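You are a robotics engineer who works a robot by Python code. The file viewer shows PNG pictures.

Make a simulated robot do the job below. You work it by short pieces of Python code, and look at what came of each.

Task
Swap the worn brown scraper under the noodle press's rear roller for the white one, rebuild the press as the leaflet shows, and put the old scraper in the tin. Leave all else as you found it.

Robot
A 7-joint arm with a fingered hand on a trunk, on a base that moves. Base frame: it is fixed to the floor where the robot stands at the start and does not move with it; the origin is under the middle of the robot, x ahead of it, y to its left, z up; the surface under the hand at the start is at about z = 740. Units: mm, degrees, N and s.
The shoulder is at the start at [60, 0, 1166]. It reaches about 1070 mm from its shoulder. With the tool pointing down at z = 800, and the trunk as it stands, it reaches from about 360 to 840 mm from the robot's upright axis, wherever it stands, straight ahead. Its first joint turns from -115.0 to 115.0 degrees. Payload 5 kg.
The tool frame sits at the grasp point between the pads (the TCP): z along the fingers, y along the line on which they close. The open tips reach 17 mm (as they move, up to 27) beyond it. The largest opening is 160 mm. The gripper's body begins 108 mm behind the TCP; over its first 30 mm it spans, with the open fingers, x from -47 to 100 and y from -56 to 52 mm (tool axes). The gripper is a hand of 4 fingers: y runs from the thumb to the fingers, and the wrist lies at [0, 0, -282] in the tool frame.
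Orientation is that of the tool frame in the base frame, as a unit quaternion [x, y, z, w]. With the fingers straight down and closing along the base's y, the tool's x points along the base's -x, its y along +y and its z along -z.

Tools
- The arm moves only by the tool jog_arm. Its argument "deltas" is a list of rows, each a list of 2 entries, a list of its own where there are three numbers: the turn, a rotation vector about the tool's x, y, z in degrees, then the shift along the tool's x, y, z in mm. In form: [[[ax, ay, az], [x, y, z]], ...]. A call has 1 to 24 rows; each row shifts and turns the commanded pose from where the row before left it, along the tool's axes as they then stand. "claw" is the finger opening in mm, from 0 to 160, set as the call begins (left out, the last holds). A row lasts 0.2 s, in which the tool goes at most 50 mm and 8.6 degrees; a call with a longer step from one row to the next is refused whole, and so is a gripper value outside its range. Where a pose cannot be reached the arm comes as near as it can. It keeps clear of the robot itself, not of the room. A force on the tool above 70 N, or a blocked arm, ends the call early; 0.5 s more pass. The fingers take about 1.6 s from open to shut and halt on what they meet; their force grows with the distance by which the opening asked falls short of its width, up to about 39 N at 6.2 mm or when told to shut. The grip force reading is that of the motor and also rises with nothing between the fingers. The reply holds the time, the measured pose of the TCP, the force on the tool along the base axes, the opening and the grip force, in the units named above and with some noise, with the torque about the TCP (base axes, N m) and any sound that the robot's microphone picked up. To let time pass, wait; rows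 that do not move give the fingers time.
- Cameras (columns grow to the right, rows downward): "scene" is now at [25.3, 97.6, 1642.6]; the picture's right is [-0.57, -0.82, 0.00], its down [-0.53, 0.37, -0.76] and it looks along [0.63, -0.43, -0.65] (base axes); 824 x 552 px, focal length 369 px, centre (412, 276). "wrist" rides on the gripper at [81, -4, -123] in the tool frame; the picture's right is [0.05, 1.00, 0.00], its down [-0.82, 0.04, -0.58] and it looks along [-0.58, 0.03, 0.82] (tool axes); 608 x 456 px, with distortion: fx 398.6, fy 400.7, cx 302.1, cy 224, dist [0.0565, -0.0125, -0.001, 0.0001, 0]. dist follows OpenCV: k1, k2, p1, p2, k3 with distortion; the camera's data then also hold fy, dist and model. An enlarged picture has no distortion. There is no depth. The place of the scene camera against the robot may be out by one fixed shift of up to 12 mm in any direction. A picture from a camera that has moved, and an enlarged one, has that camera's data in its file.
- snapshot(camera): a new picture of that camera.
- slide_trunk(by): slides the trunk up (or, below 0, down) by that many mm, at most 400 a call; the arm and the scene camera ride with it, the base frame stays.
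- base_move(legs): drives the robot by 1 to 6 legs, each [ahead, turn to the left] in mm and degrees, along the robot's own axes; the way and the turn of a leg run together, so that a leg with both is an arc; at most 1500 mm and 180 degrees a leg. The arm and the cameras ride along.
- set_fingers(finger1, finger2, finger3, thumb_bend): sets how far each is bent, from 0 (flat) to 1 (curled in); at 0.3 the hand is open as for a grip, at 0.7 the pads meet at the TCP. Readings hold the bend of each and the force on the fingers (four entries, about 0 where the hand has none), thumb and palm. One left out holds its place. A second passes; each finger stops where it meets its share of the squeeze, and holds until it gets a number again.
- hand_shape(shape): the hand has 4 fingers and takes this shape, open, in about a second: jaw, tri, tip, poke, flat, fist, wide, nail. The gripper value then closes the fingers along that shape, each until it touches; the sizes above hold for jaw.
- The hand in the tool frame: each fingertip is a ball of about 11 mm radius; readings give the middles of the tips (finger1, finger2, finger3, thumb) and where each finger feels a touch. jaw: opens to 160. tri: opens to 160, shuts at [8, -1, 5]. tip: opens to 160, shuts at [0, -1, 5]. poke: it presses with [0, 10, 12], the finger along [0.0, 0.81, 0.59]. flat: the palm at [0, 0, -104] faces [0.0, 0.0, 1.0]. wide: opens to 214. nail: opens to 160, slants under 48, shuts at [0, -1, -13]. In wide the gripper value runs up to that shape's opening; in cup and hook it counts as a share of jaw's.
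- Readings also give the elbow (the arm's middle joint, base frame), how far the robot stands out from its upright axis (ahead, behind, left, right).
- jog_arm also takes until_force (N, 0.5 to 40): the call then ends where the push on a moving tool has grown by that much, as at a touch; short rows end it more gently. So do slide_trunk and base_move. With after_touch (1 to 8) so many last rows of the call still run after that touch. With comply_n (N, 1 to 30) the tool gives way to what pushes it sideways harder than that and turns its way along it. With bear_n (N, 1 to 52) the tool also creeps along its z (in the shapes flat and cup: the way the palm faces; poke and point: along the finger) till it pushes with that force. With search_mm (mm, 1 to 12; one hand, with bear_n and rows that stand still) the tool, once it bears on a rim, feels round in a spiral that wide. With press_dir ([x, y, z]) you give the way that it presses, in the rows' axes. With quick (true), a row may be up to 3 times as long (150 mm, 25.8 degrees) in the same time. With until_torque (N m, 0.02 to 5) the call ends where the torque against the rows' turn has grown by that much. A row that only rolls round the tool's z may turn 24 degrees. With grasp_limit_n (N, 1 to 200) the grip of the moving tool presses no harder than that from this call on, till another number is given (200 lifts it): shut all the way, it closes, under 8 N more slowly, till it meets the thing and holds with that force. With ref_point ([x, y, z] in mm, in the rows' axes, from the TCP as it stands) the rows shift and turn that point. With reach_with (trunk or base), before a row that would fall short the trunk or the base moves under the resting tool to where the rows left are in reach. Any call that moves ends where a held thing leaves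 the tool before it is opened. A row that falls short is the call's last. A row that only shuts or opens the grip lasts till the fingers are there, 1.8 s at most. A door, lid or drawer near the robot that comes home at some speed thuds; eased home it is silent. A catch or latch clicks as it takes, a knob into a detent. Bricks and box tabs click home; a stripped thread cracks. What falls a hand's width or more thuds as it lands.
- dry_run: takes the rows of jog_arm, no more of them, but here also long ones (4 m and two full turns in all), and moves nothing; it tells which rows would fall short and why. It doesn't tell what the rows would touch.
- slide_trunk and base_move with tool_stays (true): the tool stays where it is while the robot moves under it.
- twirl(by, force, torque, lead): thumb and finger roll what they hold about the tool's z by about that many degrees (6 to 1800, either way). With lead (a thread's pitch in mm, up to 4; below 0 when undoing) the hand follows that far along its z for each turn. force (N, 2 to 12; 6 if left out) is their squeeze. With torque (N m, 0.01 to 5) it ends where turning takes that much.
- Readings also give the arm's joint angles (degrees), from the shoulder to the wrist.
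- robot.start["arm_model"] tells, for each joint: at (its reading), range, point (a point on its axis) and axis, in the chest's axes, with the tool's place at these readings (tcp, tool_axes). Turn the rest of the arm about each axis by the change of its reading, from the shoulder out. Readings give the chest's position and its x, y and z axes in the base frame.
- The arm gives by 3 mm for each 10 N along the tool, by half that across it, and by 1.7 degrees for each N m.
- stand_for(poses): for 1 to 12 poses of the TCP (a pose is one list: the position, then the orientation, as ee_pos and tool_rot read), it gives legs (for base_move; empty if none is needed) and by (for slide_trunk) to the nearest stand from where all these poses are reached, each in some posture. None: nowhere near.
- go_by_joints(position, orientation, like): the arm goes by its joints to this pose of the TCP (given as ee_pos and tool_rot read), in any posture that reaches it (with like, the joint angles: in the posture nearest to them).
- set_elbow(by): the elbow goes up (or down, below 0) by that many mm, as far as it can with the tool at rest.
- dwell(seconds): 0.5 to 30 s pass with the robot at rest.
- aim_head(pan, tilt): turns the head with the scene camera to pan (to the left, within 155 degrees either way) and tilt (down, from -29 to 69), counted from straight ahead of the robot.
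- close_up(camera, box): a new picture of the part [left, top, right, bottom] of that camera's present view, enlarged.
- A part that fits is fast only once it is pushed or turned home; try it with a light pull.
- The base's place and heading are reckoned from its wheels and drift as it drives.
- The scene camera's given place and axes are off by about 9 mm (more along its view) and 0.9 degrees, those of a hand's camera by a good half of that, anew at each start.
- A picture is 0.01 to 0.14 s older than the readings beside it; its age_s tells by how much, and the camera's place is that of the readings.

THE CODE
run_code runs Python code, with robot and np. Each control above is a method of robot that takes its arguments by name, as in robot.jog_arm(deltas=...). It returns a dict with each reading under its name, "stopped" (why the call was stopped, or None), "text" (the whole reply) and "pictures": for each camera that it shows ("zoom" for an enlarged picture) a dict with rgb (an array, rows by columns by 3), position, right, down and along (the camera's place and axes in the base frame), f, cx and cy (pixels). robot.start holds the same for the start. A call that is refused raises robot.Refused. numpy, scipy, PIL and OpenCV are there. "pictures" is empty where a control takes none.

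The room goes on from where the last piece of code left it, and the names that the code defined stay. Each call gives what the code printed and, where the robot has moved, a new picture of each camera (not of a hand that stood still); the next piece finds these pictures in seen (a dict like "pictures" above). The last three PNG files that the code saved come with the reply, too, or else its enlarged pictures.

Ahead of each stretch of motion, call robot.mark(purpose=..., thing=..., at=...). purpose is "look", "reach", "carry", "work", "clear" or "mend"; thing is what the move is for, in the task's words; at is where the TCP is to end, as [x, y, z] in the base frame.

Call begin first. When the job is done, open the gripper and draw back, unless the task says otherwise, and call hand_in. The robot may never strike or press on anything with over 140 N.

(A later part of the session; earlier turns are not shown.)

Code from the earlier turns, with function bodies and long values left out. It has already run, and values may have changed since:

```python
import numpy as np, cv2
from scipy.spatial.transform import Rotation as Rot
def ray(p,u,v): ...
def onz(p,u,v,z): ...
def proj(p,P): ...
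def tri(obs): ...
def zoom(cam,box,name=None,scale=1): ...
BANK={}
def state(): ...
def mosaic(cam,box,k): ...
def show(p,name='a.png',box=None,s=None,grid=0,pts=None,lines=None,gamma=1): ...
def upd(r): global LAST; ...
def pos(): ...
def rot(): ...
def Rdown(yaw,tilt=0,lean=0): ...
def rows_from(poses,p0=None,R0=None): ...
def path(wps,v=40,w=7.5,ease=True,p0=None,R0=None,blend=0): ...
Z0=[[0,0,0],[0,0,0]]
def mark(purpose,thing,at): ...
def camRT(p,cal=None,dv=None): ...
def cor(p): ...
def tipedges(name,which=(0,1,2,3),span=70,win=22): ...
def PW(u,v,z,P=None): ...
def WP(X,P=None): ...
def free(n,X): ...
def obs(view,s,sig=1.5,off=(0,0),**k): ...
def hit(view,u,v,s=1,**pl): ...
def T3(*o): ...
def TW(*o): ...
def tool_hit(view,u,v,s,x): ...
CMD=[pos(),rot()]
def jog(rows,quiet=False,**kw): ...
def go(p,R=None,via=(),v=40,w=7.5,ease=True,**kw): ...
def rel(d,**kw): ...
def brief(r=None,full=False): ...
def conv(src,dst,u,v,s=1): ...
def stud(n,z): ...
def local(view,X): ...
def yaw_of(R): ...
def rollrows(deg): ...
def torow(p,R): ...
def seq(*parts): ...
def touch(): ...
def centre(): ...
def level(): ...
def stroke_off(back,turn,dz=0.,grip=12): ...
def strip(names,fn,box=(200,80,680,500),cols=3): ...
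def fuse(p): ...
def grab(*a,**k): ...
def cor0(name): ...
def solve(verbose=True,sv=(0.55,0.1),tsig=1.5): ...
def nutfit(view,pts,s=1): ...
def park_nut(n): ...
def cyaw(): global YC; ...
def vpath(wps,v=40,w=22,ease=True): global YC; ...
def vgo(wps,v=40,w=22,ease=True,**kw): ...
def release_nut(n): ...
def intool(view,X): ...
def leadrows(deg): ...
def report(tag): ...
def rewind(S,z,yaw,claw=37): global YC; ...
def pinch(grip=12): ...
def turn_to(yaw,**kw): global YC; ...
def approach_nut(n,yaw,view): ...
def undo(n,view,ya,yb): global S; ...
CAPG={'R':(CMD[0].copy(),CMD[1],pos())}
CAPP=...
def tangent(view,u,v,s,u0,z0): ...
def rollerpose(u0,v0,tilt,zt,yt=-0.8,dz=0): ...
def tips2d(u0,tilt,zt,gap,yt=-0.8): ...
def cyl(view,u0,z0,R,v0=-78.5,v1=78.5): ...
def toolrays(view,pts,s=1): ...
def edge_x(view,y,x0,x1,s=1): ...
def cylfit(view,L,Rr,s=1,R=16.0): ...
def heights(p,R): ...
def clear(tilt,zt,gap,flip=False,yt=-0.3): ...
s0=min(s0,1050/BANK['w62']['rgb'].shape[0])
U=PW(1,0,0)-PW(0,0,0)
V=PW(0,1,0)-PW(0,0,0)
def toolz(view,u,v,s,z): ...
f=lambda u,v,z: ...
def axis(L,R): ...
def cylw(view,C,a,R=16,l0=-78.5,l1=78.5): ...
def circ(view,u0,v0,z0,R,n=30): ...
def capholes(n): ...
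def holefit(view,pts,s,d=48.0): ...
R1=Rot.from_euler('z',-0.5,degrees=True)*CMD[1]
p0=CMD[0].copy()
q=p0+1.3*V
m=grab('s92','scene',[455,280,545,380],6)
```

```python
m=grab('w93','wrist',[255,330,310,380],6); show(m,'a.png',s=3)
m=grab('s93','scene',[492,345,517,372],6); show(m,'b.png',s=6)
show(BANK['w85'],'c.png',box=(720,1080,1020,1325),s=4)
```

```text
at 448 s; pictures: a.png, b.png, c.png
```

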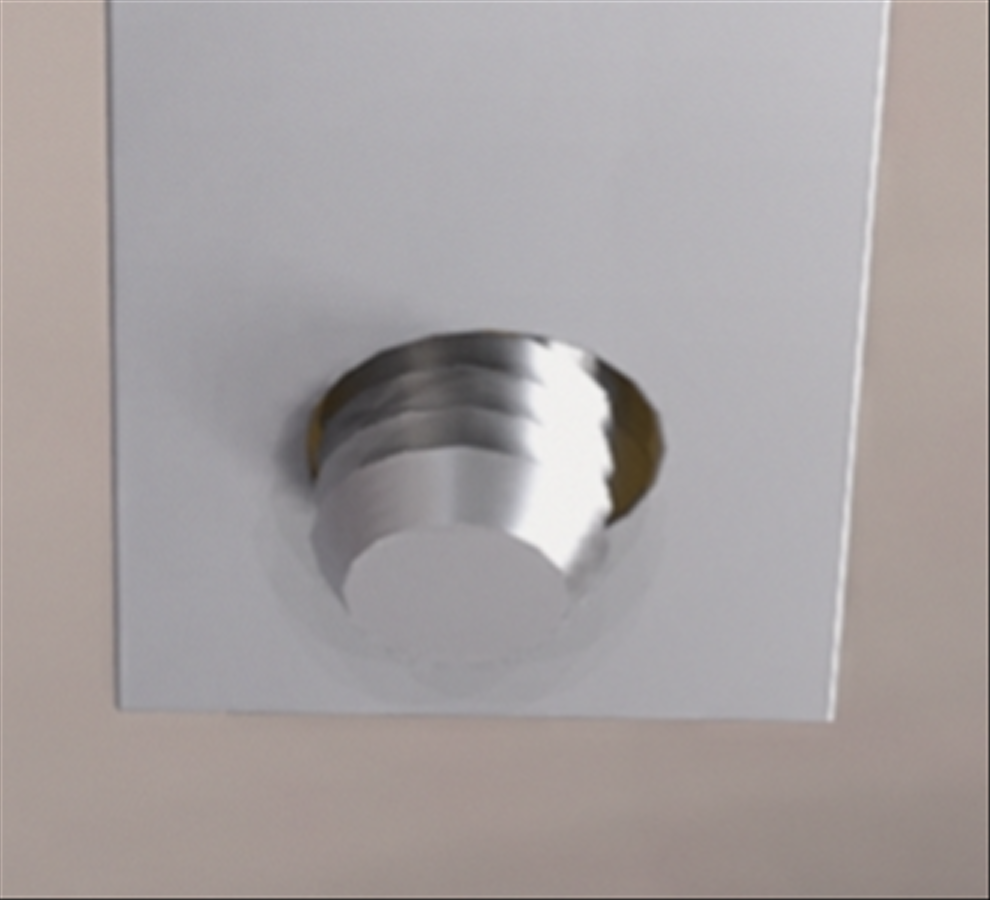

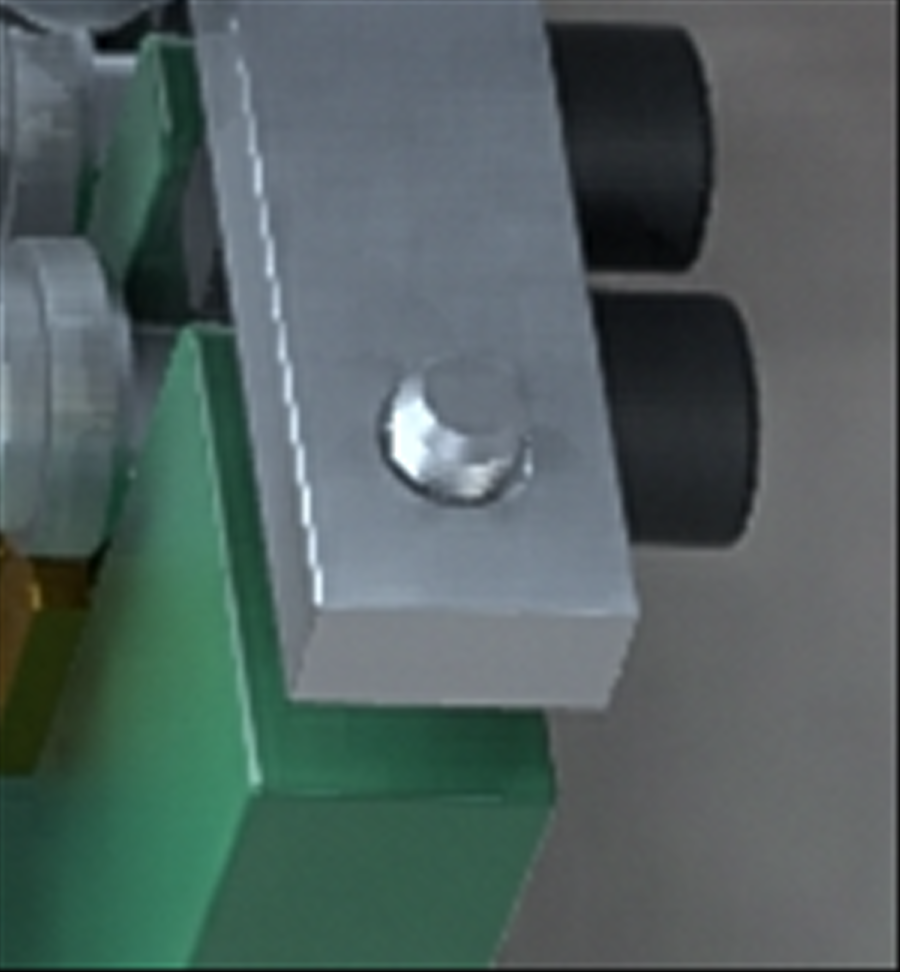

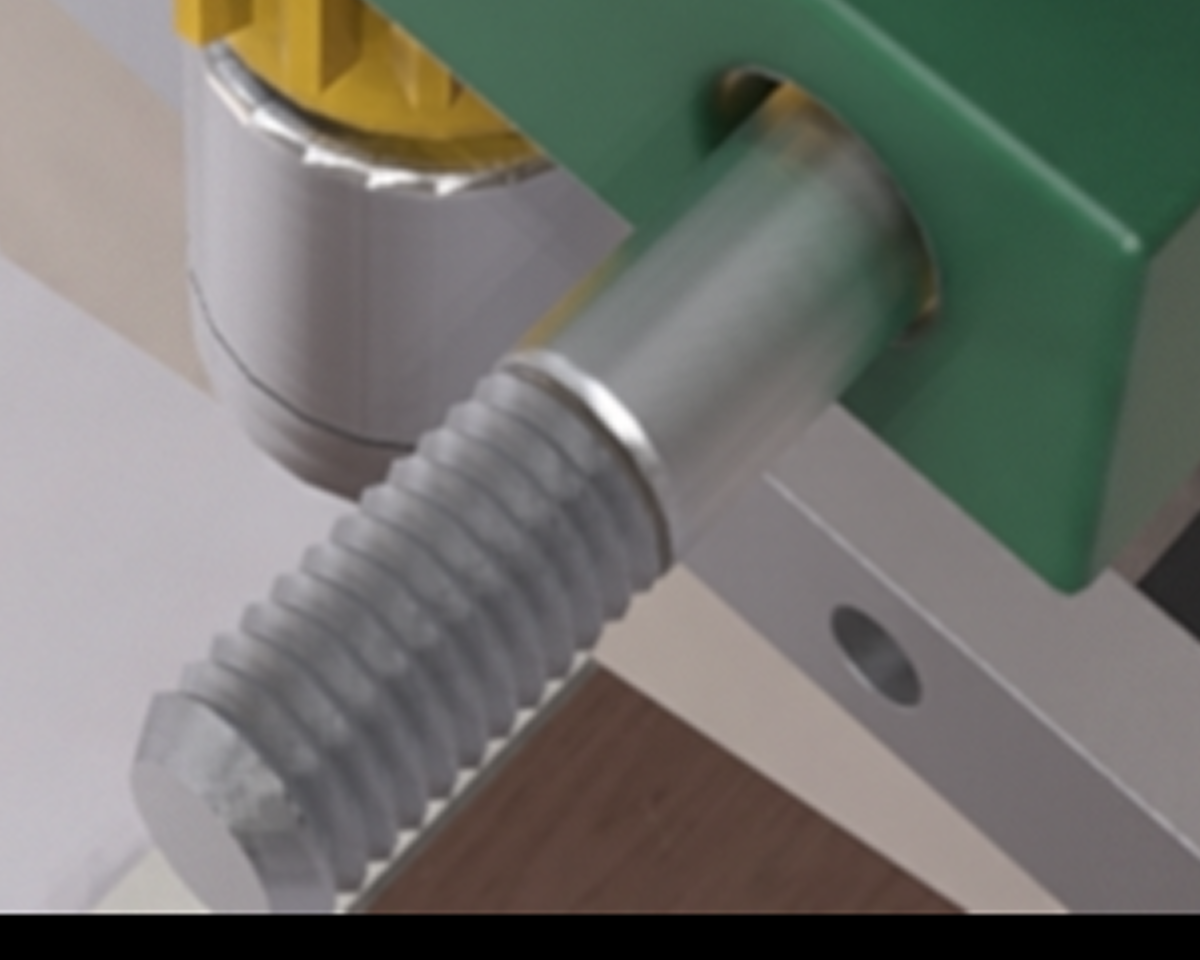

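```python
p0=CMD[0].copy(); q=p0+1.0*U-0.4*V; R1=Rot.from_euler('z',-0.2,degrees=True)*CMD[1]
rows=rows_from([(p0+0.4*U+[0,0,1.5],CMD[1]),(q+[0,0,1.5],R1)],p0,CMD[1])
rows+=path([(np.r_[q[:2],862],R1)],v=3.5,ease=False,p0=q+[0,0,1.5],R0=R1)
r=jog(rows,until_force=7); brief(full=True)
m=grab('w94'); show(m,'a.png')
m=grab('s94','scene',[455,280,545,380],6); show(m,'b.png')
```

```text
t 449.6 pos [676.8, -303.8, 876.3] uvz [ -3.9 -88.7 876.3] yaw 68.32 z [-0.006, 0.003, -1.0] F [0.0, 0.1, -0.8] T [0.04, 0.05, -0.02] gap 17.7 grip 16.0
    touch: [[29.7, 9.6, 4.7], [0.3, 8.5, 6.3], [-29.8, 9.3, 5.4], [0.2, -10.2, 3.8]]
    stopped in row 5: the force on the tool changed by as much as was asked; the commanded pose now lies on the row's line, as far along as the tool got
t 449.6 pos [676.8, -303.8, 876.3] uvz [ -3.9 -88.7 876.3] yaw 68.32 z [-0.006, 0.003, -1.0] F [0.0, 0.1, -0.8] T [0.04, 0.05, -0.02] gap 17.7 grip 16.0
    bend: [0.67, 0.67, 0.67, 0.65]
    finger forces: [4.5, 6.4, 4.5, 0.1, 15.3, 0.0]
    fingertips: [[29.1, 17.2, 6.1], [-0.2, 16.7, 5.1], [-30.1, 18.0, 5.9], [0.2, -19.7, 3.2]]
    touch: [[29.7, 9.6, 4.7], [0.3, 8.5, 6.3], [-29.8, 9.3, 5.4], [0.2, -10.2, 3.8]]
    joint angles: [4.3, 37.7, 15.1, 107.1, -26.5, 43.7, -90.2]
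    stopped in row 5: the force on the tool changed by as much as was asked; the commanded pose now lies on the row's line, as far along as the tool got
at 450 s; pictures: scene, wrist, a.png, b.png
```

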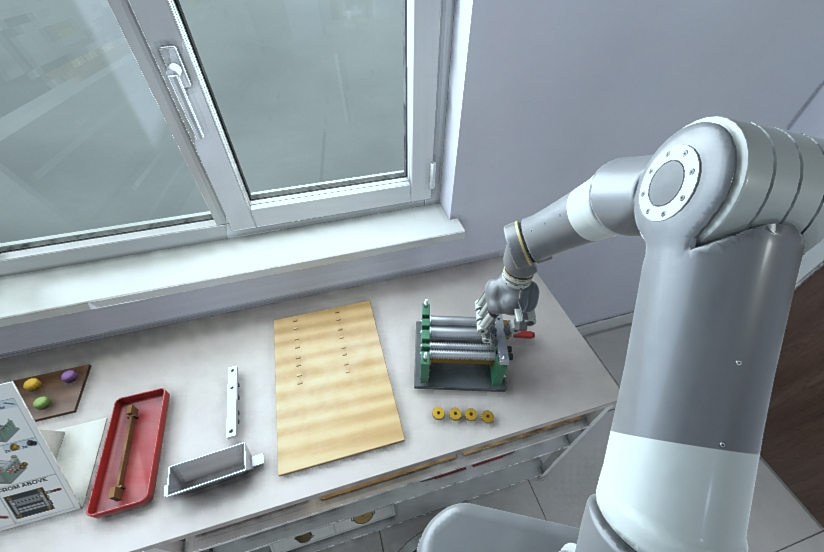

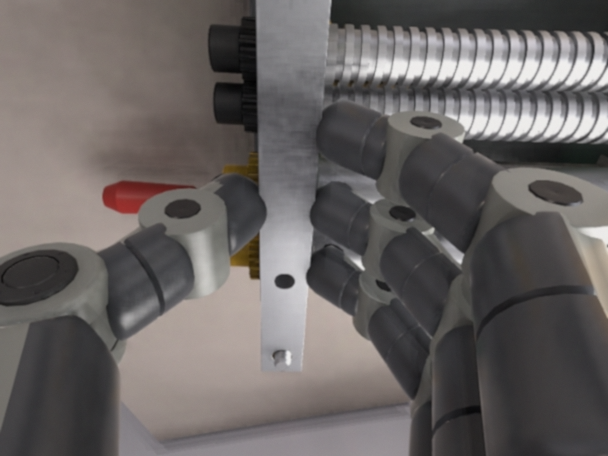

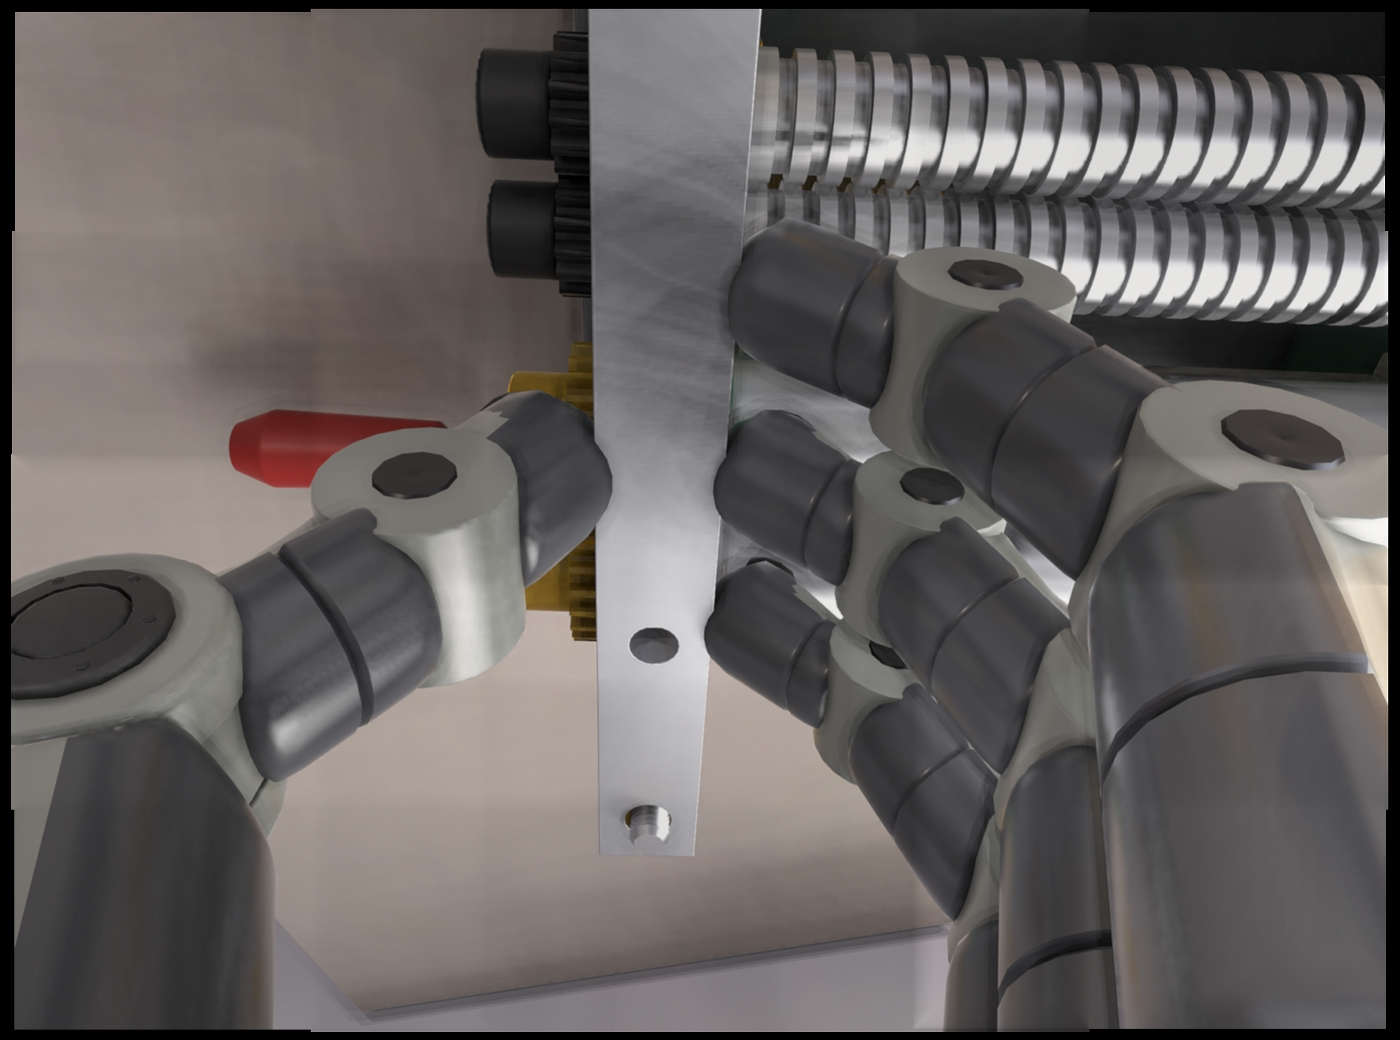

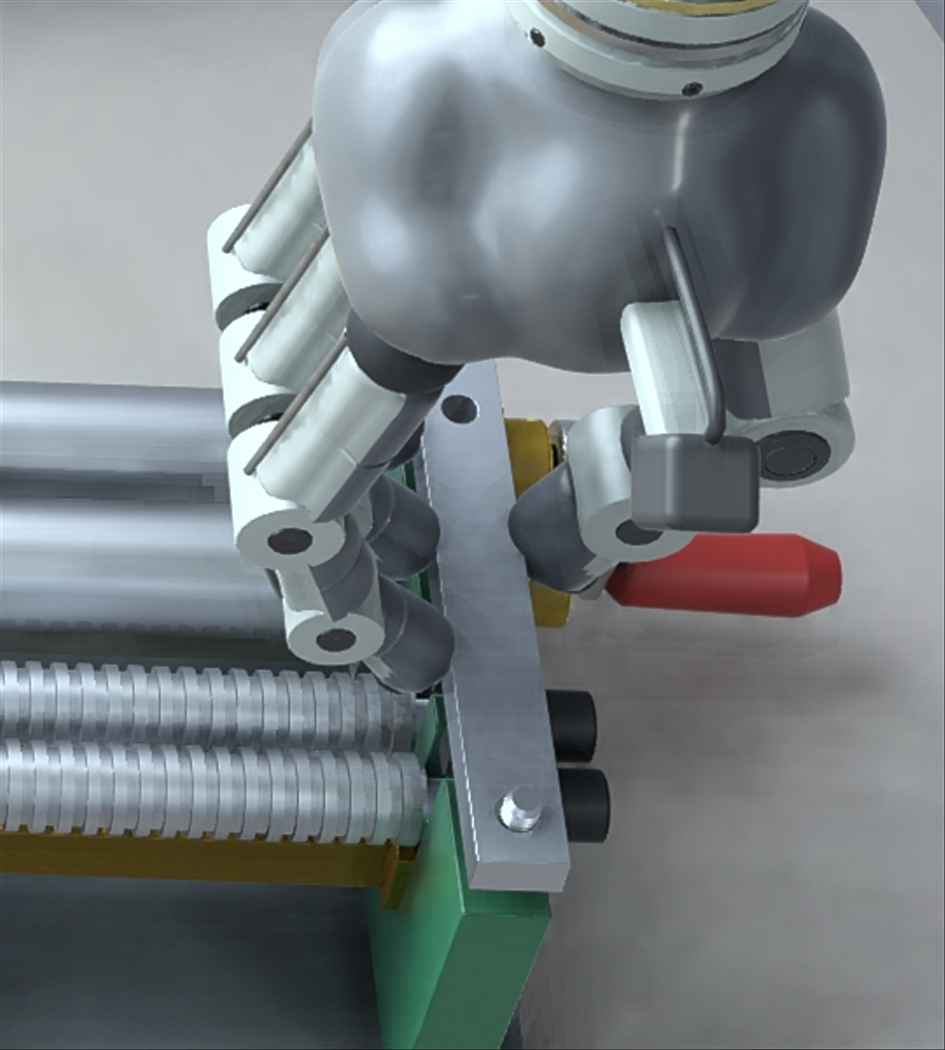

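```python
m=grab('w95','wrist',[255,330,310,380],6); show(m,'a.png',s=3)
m=grab('s95','scene',[488,340,517,372],6); 
zc=874.0
L=[proj(cor('s95'),[PW(-78.1+r_*np.cos(t),-90.1+r_*np.sin(t),z) for t in np.linspace(0,6.3,24)]) for r_,z in ((2.8,879),(4.9,zc))]
L+=[proj(cor('s95'),[PW(*q) for q in Q]) for Q in ([(-40,-80.1,zc),(-90,-80.1,zc),(-90,-100.1,zc),(-40,-100.1,zc)],[(-40,-80.1,zc-12),(-90,-80.1,zc-12),(-90,-100.1,zc-12)],[(-56.3,-80.1,851),(-90,-80.1,851),(-90,-100.1,851)])]
show(m,'b.png',s=5.5,lines=L)
show(BANK['w70'],'c.png',box=(380,1020,1000,1220),s=2.2)
print([hit('w70',u,v,s0,b=-286+8).round(1) for u,v in [(420,853),(447,853),(424,828),(444,828),(471,855),(497,855),(563,859),(586,859)]])
```

```text
[array([ -51.3, -278. ,  753.7]), array([ -39.9, -278. ,  753.2]), array([ -52.6, -278. ,  741.1]), array([ -44. , -278. ,  740.7]), array([ -29.5, -278. ,  753.7]), array([ -18.5, -278. ,  753.1]), array([  10. , -278. ,  753.8]), array([  19.9, -278. ,  753.3])]
at 450 s; pictures: a.png, b.png, c.png
```

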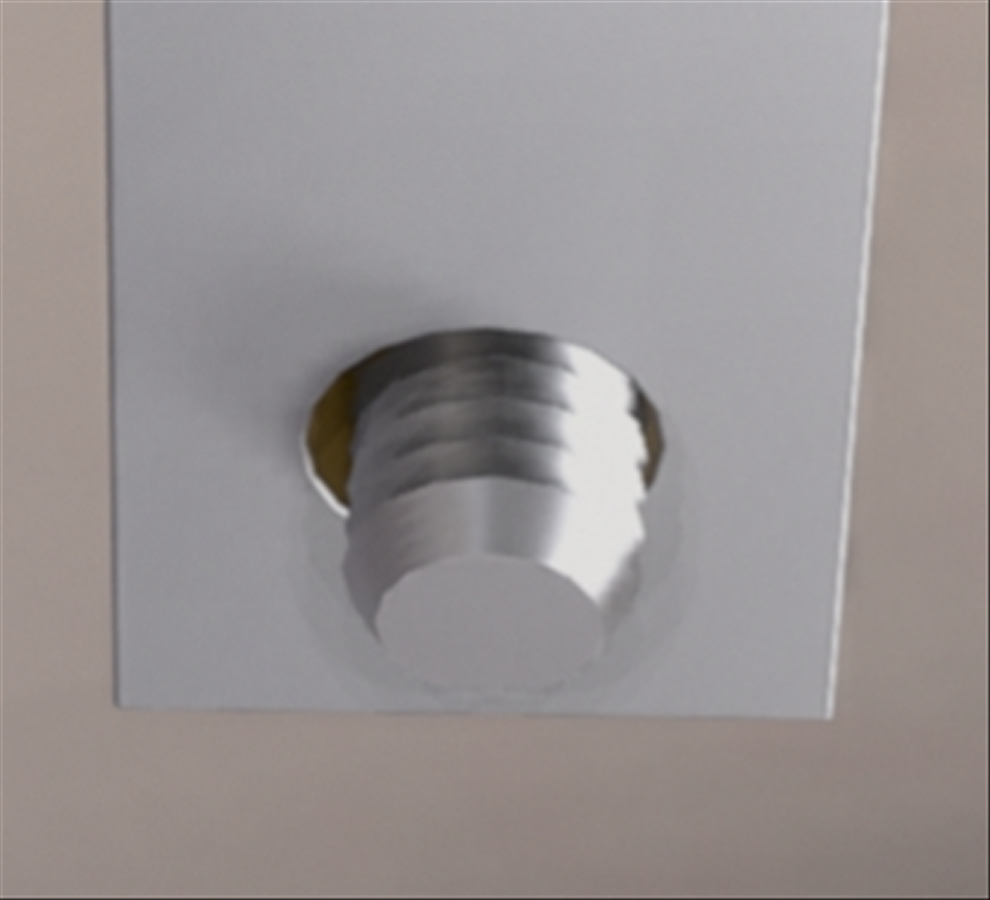

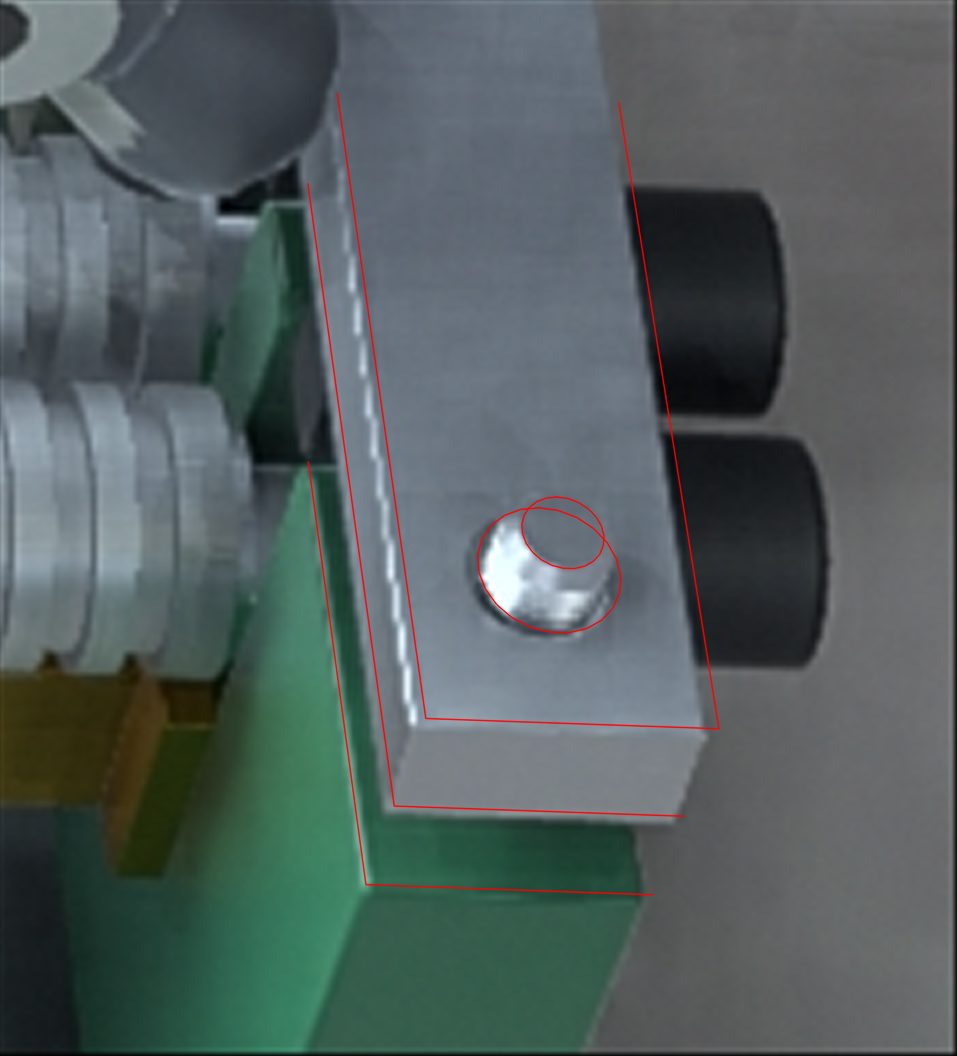

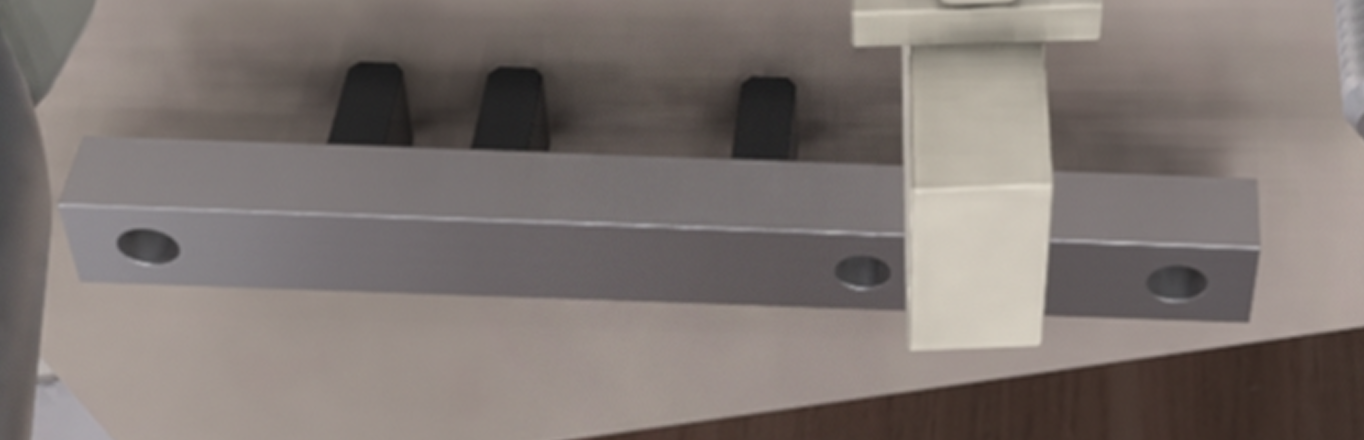

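```python
mark('work','right cap bar',CAPG['R'][0])
rows=[[[0,0,-0.12],[0,-0.07,0]]]*3+[Z0]*2
r=jog(rows,bear_n=4); brief(full=True)
m=grab('w96','wrist',[255,330,310,380],6); show(m,'a.png',s=3)
m=grab('s96','scene',[488,340,517,372],6); show(m,'b.png',s=5.5,lines=L)
```

```text
t 450.9 pos [675.4, -304.3, 869.0] uvz [ -5.  -89.6 869. ] yaw 68.80 z [-0.008, 0.001, -1.0] F [0.0, -1.1, -0.7] T [-0.04, 0.01, -0.02] gap 17.7 grip 16.0
    mean force: [0.13, -0.05, -1.03]
    touch: [[29.6, 8.8, 5.0], [0.4, 9.7, 5.4], [-30.5, 9.2, 4.5], [0.8, -11.1, 4.2]]
t 450.9 pos [675.4, -304.3, 869.0] uvz [ -5.  -89.6 869. ] yaw 68.80 z [-0.008, 0.001, -1.0] F [0.0, -1.1, -0.7] T [-0.04, 0.01, -0.02] gap 17.7 grip 16.0
    mean force: [0.13, -0.05, -1.03]
    bend: [0.67, 0.67, 0.67, 0.65]
    finger forces: [4.6, 6.4, 4.4, 0.0, 15.3, 0.0]
    fingertips: [[29.1, 17.2, 6.1], [-0.2, 16.7, 5.1], [-30.1, 18.0, 5.9], [0.2, -19.7, 3.2]]
    touch: [[29.6, 8.8, 5.0], [0.4, 9.7, 5.4], [-30.5, 9.2, 4.5], [0.8, -11.1, 4.2]]
    joint angles: [4.3, 38.4, 15.0, 107.0, -26.7, 42.8, -90.2]
at 451 s; pictures: scene, wrist, a.png, b.png
```

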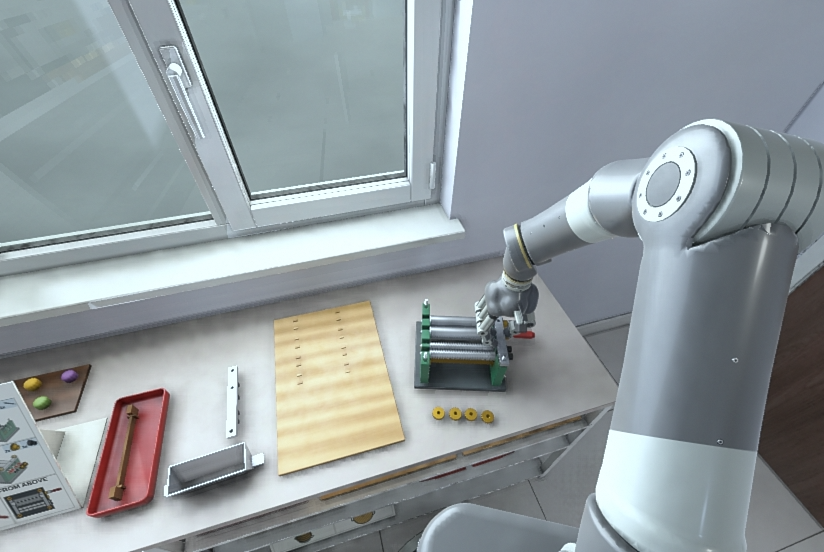

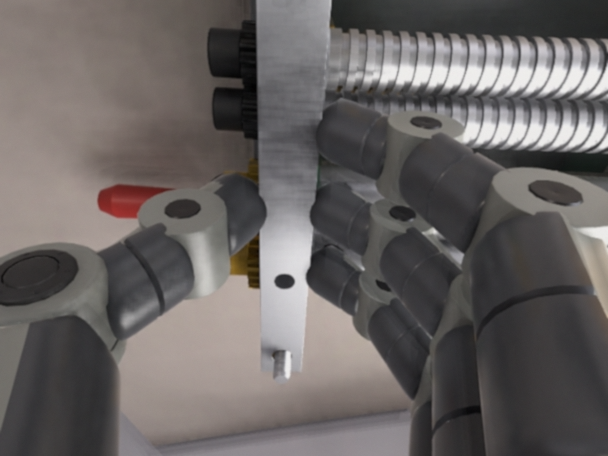

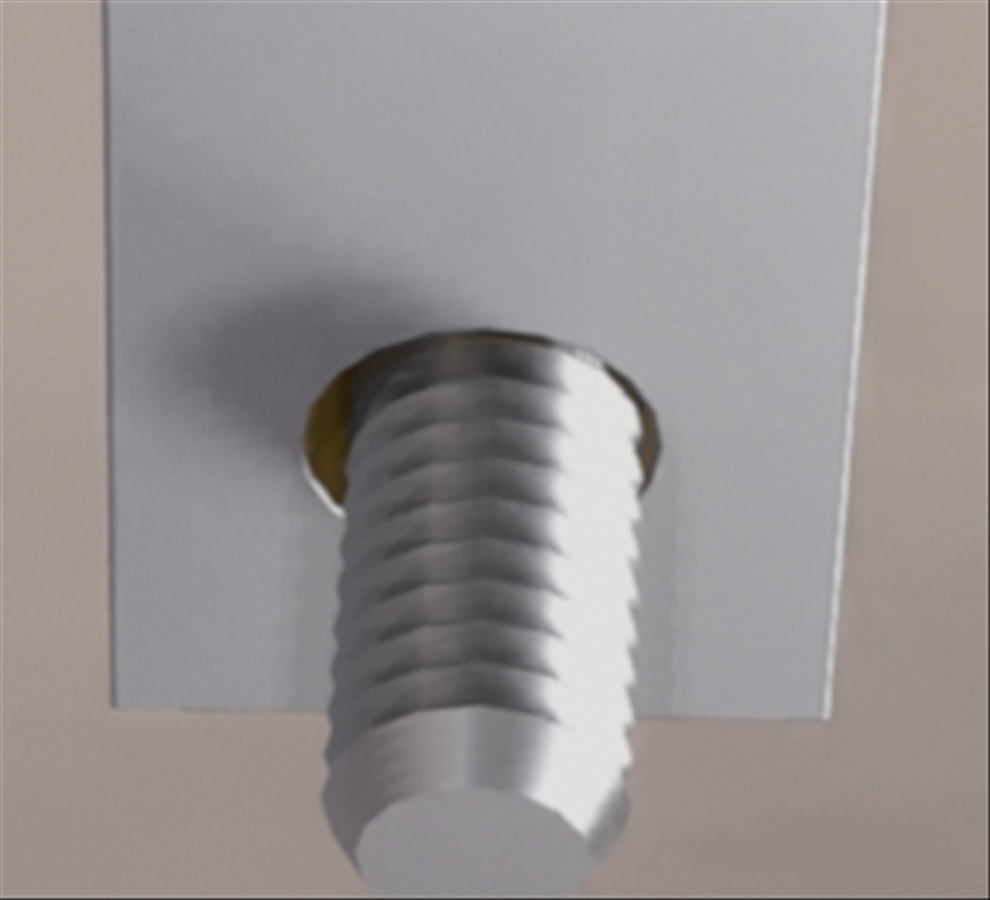

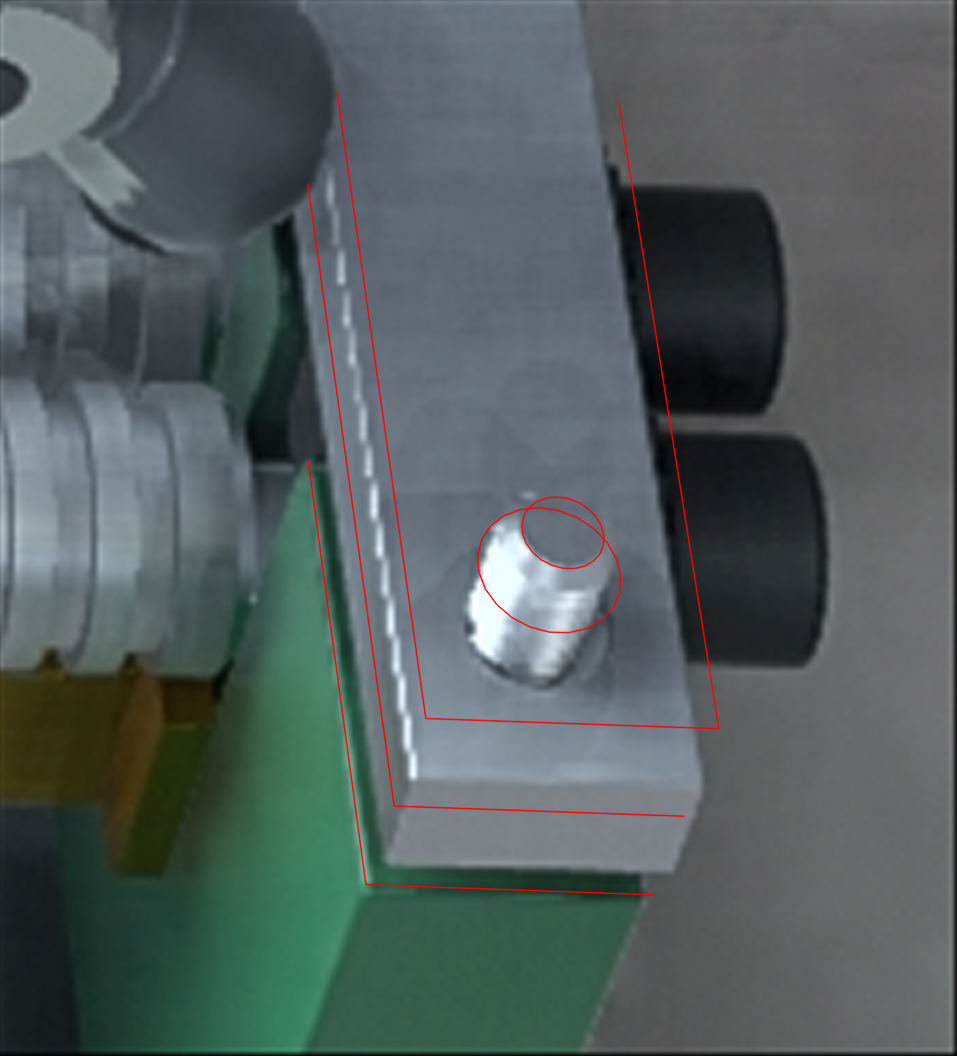

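```python
r=rel([0,0,-7],v=3.5,ease=False,until_force=7); brief(full=True)
m=grab('w97'); show(m,'a.png')
m=grab('s97','scene',[488,340,517,372],6); show(m,'b.png',s=5.5)
```

```text
t 451.7 pos [677.0, -303.6, 865.9] uvz [ -3.8 -88.4 865.9] yaw 68.91 z [-0.006, 0.001, -1.0] F [-1.1, -0.4, 5.2] T [0.07, 0.03, -0.02] gap 17.8 grip 16.0
    touch: [[30.3, 9.0, 5.6], [0.0, 9.3, 5.9], [-30.5, 8.6, 4.6], [-0.3, -11.4, 3.0]]
t 451.7 pos [677.0, -303.6, 865.9] uvz [ -3.8 -88.4 865.9] yaw 68.91 z [-0.006, 0.001, -1.0] F [-1.1, -0.4, 5.2] T [0.07, 0.03, -0.02] gap 17.8 grip 16.0
    bend: [0.67, 0.67, 0.67, 0.65]
    finger forces: [4.6, 6.7, 4.4, 0.0, 15.9, 0.0]
    fingertips: [[29.1, 17.2, 6.1], [-0.2, 16.7, 5.1], [-29.7, 17.7, 5.3], [0.1, -21.3, 3.0]]
    touch: [[30.3, 9.0, 5.6], [0.0, 9.3, 5.9], [-30.5, 8.6, 4.6], [-0.3, -11.4, 3.0]]
    joint angles: [4.3, 39.0, 14.9, 106.9, -26.8, 42.3, -89.9]
at 452 s; pictures: scene, wrist, a.png, b.png
```

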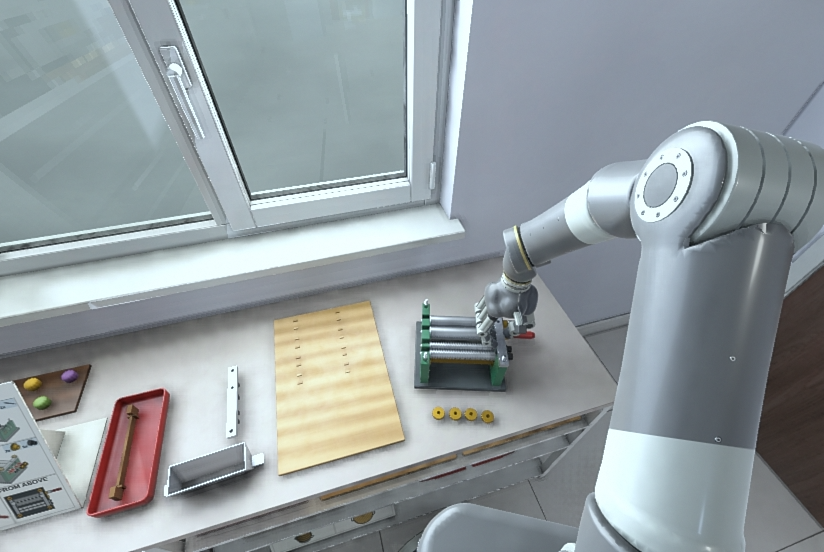

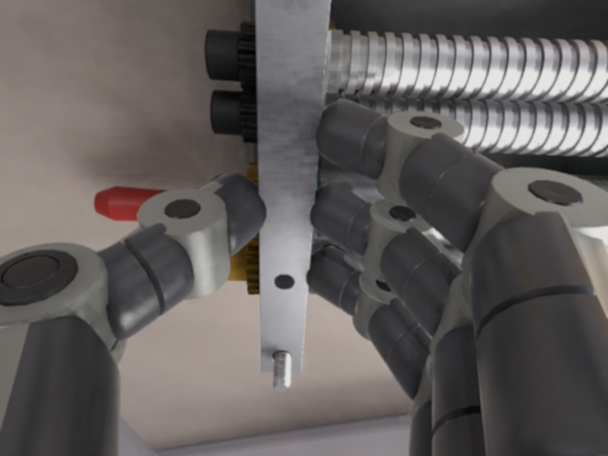

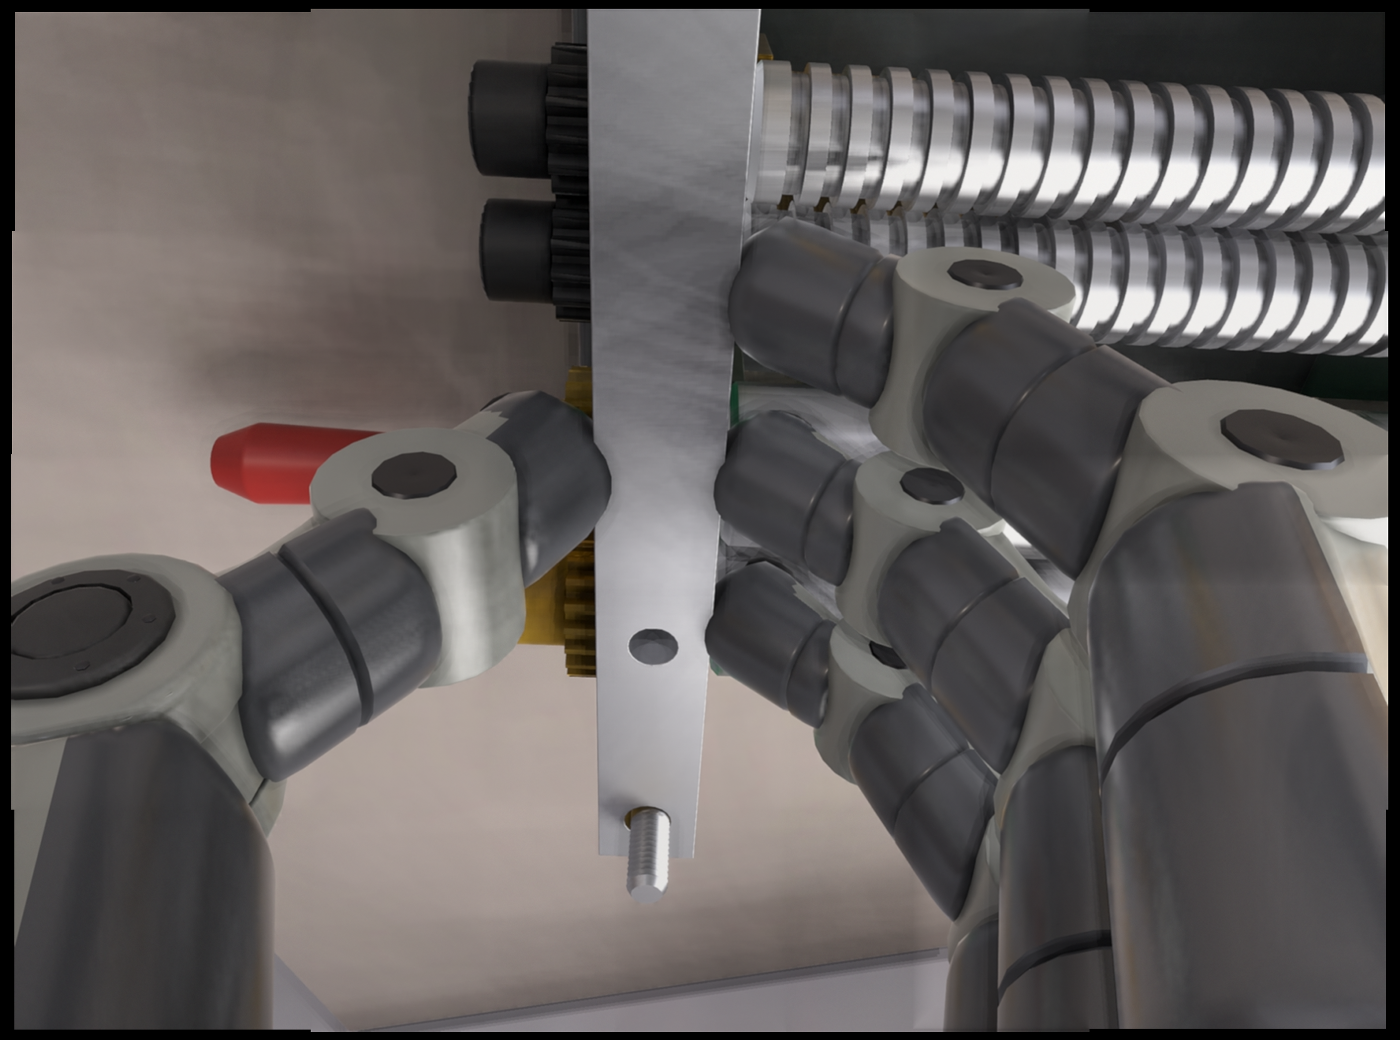

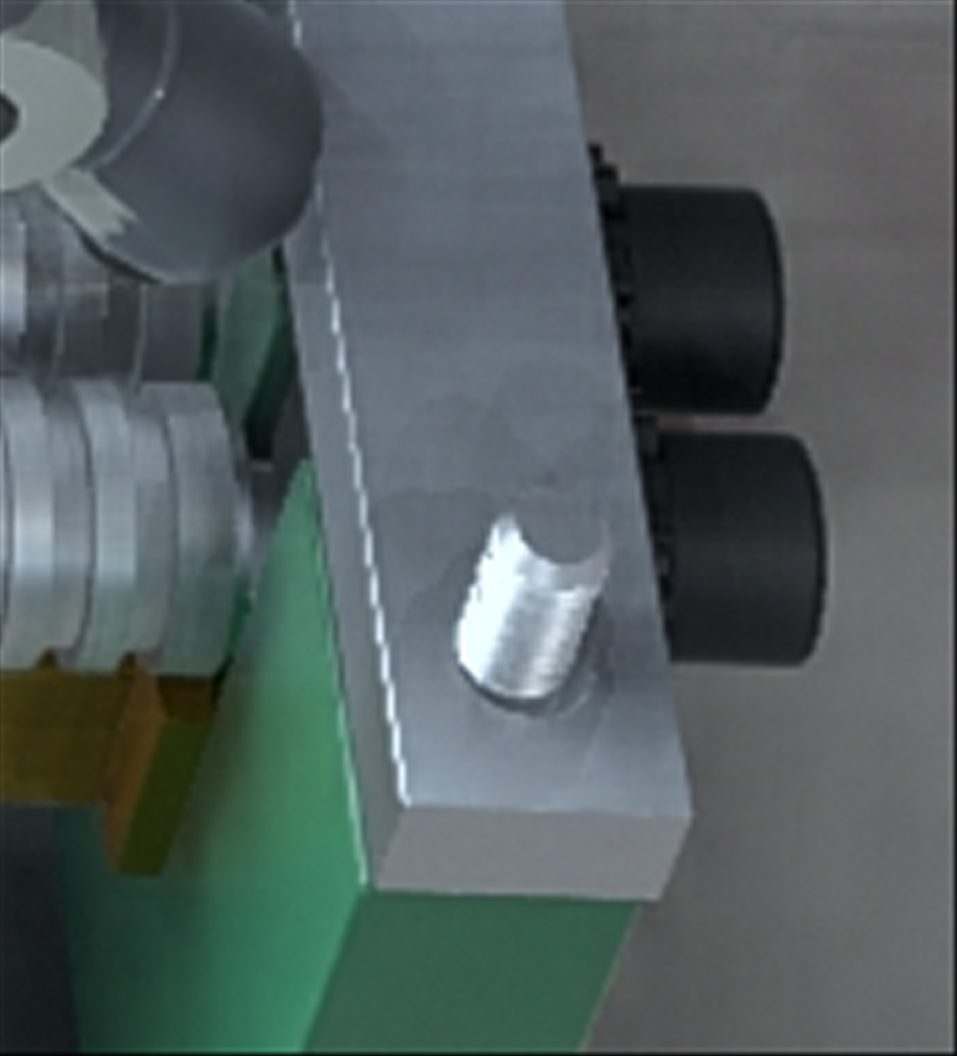

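```python
mark('clear','right cap bar',PW(-4,-89,905))
p0=CMD[0].copy(); R=CMD[1]
r=jog(rows_from([(p0+[0,0,2],R),(p0+[0,0,5],R)],p0,R),claw=32,quiet=True)
pp,Rp=CAPP['L'][:2]
mark('reach','left cap bar',pp)
p0=CMD[0].copy()
wps=[(p0+[0,0,30],R),(PW(-8,-20,922),Rdown(72)),(np.array([745,20,915.]),Rdown(79)),(pp+[-3,-50,95],Rdown(87)),(pp+[0,0,22],Rp)]
r=jog(path(wps,v=46,w=8,p0=CMD[0],R0=CMD[1]),claw=34); brief(full=True)
m=grab('w98'); show(m,'a.png',pts=proj(cor('w98'),capholes('L')))
show(BANK['w39'],'b.png'); show(BANK['w38'],'c.png')
```

```text
t 457.1 pos [759.8, 345.7, 792.2] uvz [-158.5  547.6  792.2] yaw 87.71 z [0.002, -0.0, -1.0] F [0.5, 0.3, 1.2] T [-0.03, 0.03, -0.04] gap 33.7 grip 0.1
t 457.1 pos [759.8, 345.7, 792.2] uvz [-158.5  547.6  792.2] yaw 87.71 z [0.002, -0.0, -1.0] F [0.5, 0.3, 1.2] T [-0.03, 0.03, -0.04] gap 33.7 grip 0.1
    bend: [0.62, 0.62, 0.62, 0.62]
    finger forces: [0.0, 0.0, 0.0, 0.0, 0.1, 0.0]
    fingertips: [[29.0, 26.8, 6.3], [0.5, 27.3, 5.9], [-30.1, 27.2, 5.9], [0.5, -30.2, 4.2]]
    joint angles: [-59.7, 71.2, 19.4, 54.4, -40.4, 67.4, -58.1]
at 457 s; pictures: scene, wrist, a.png, b.png, c.png
```

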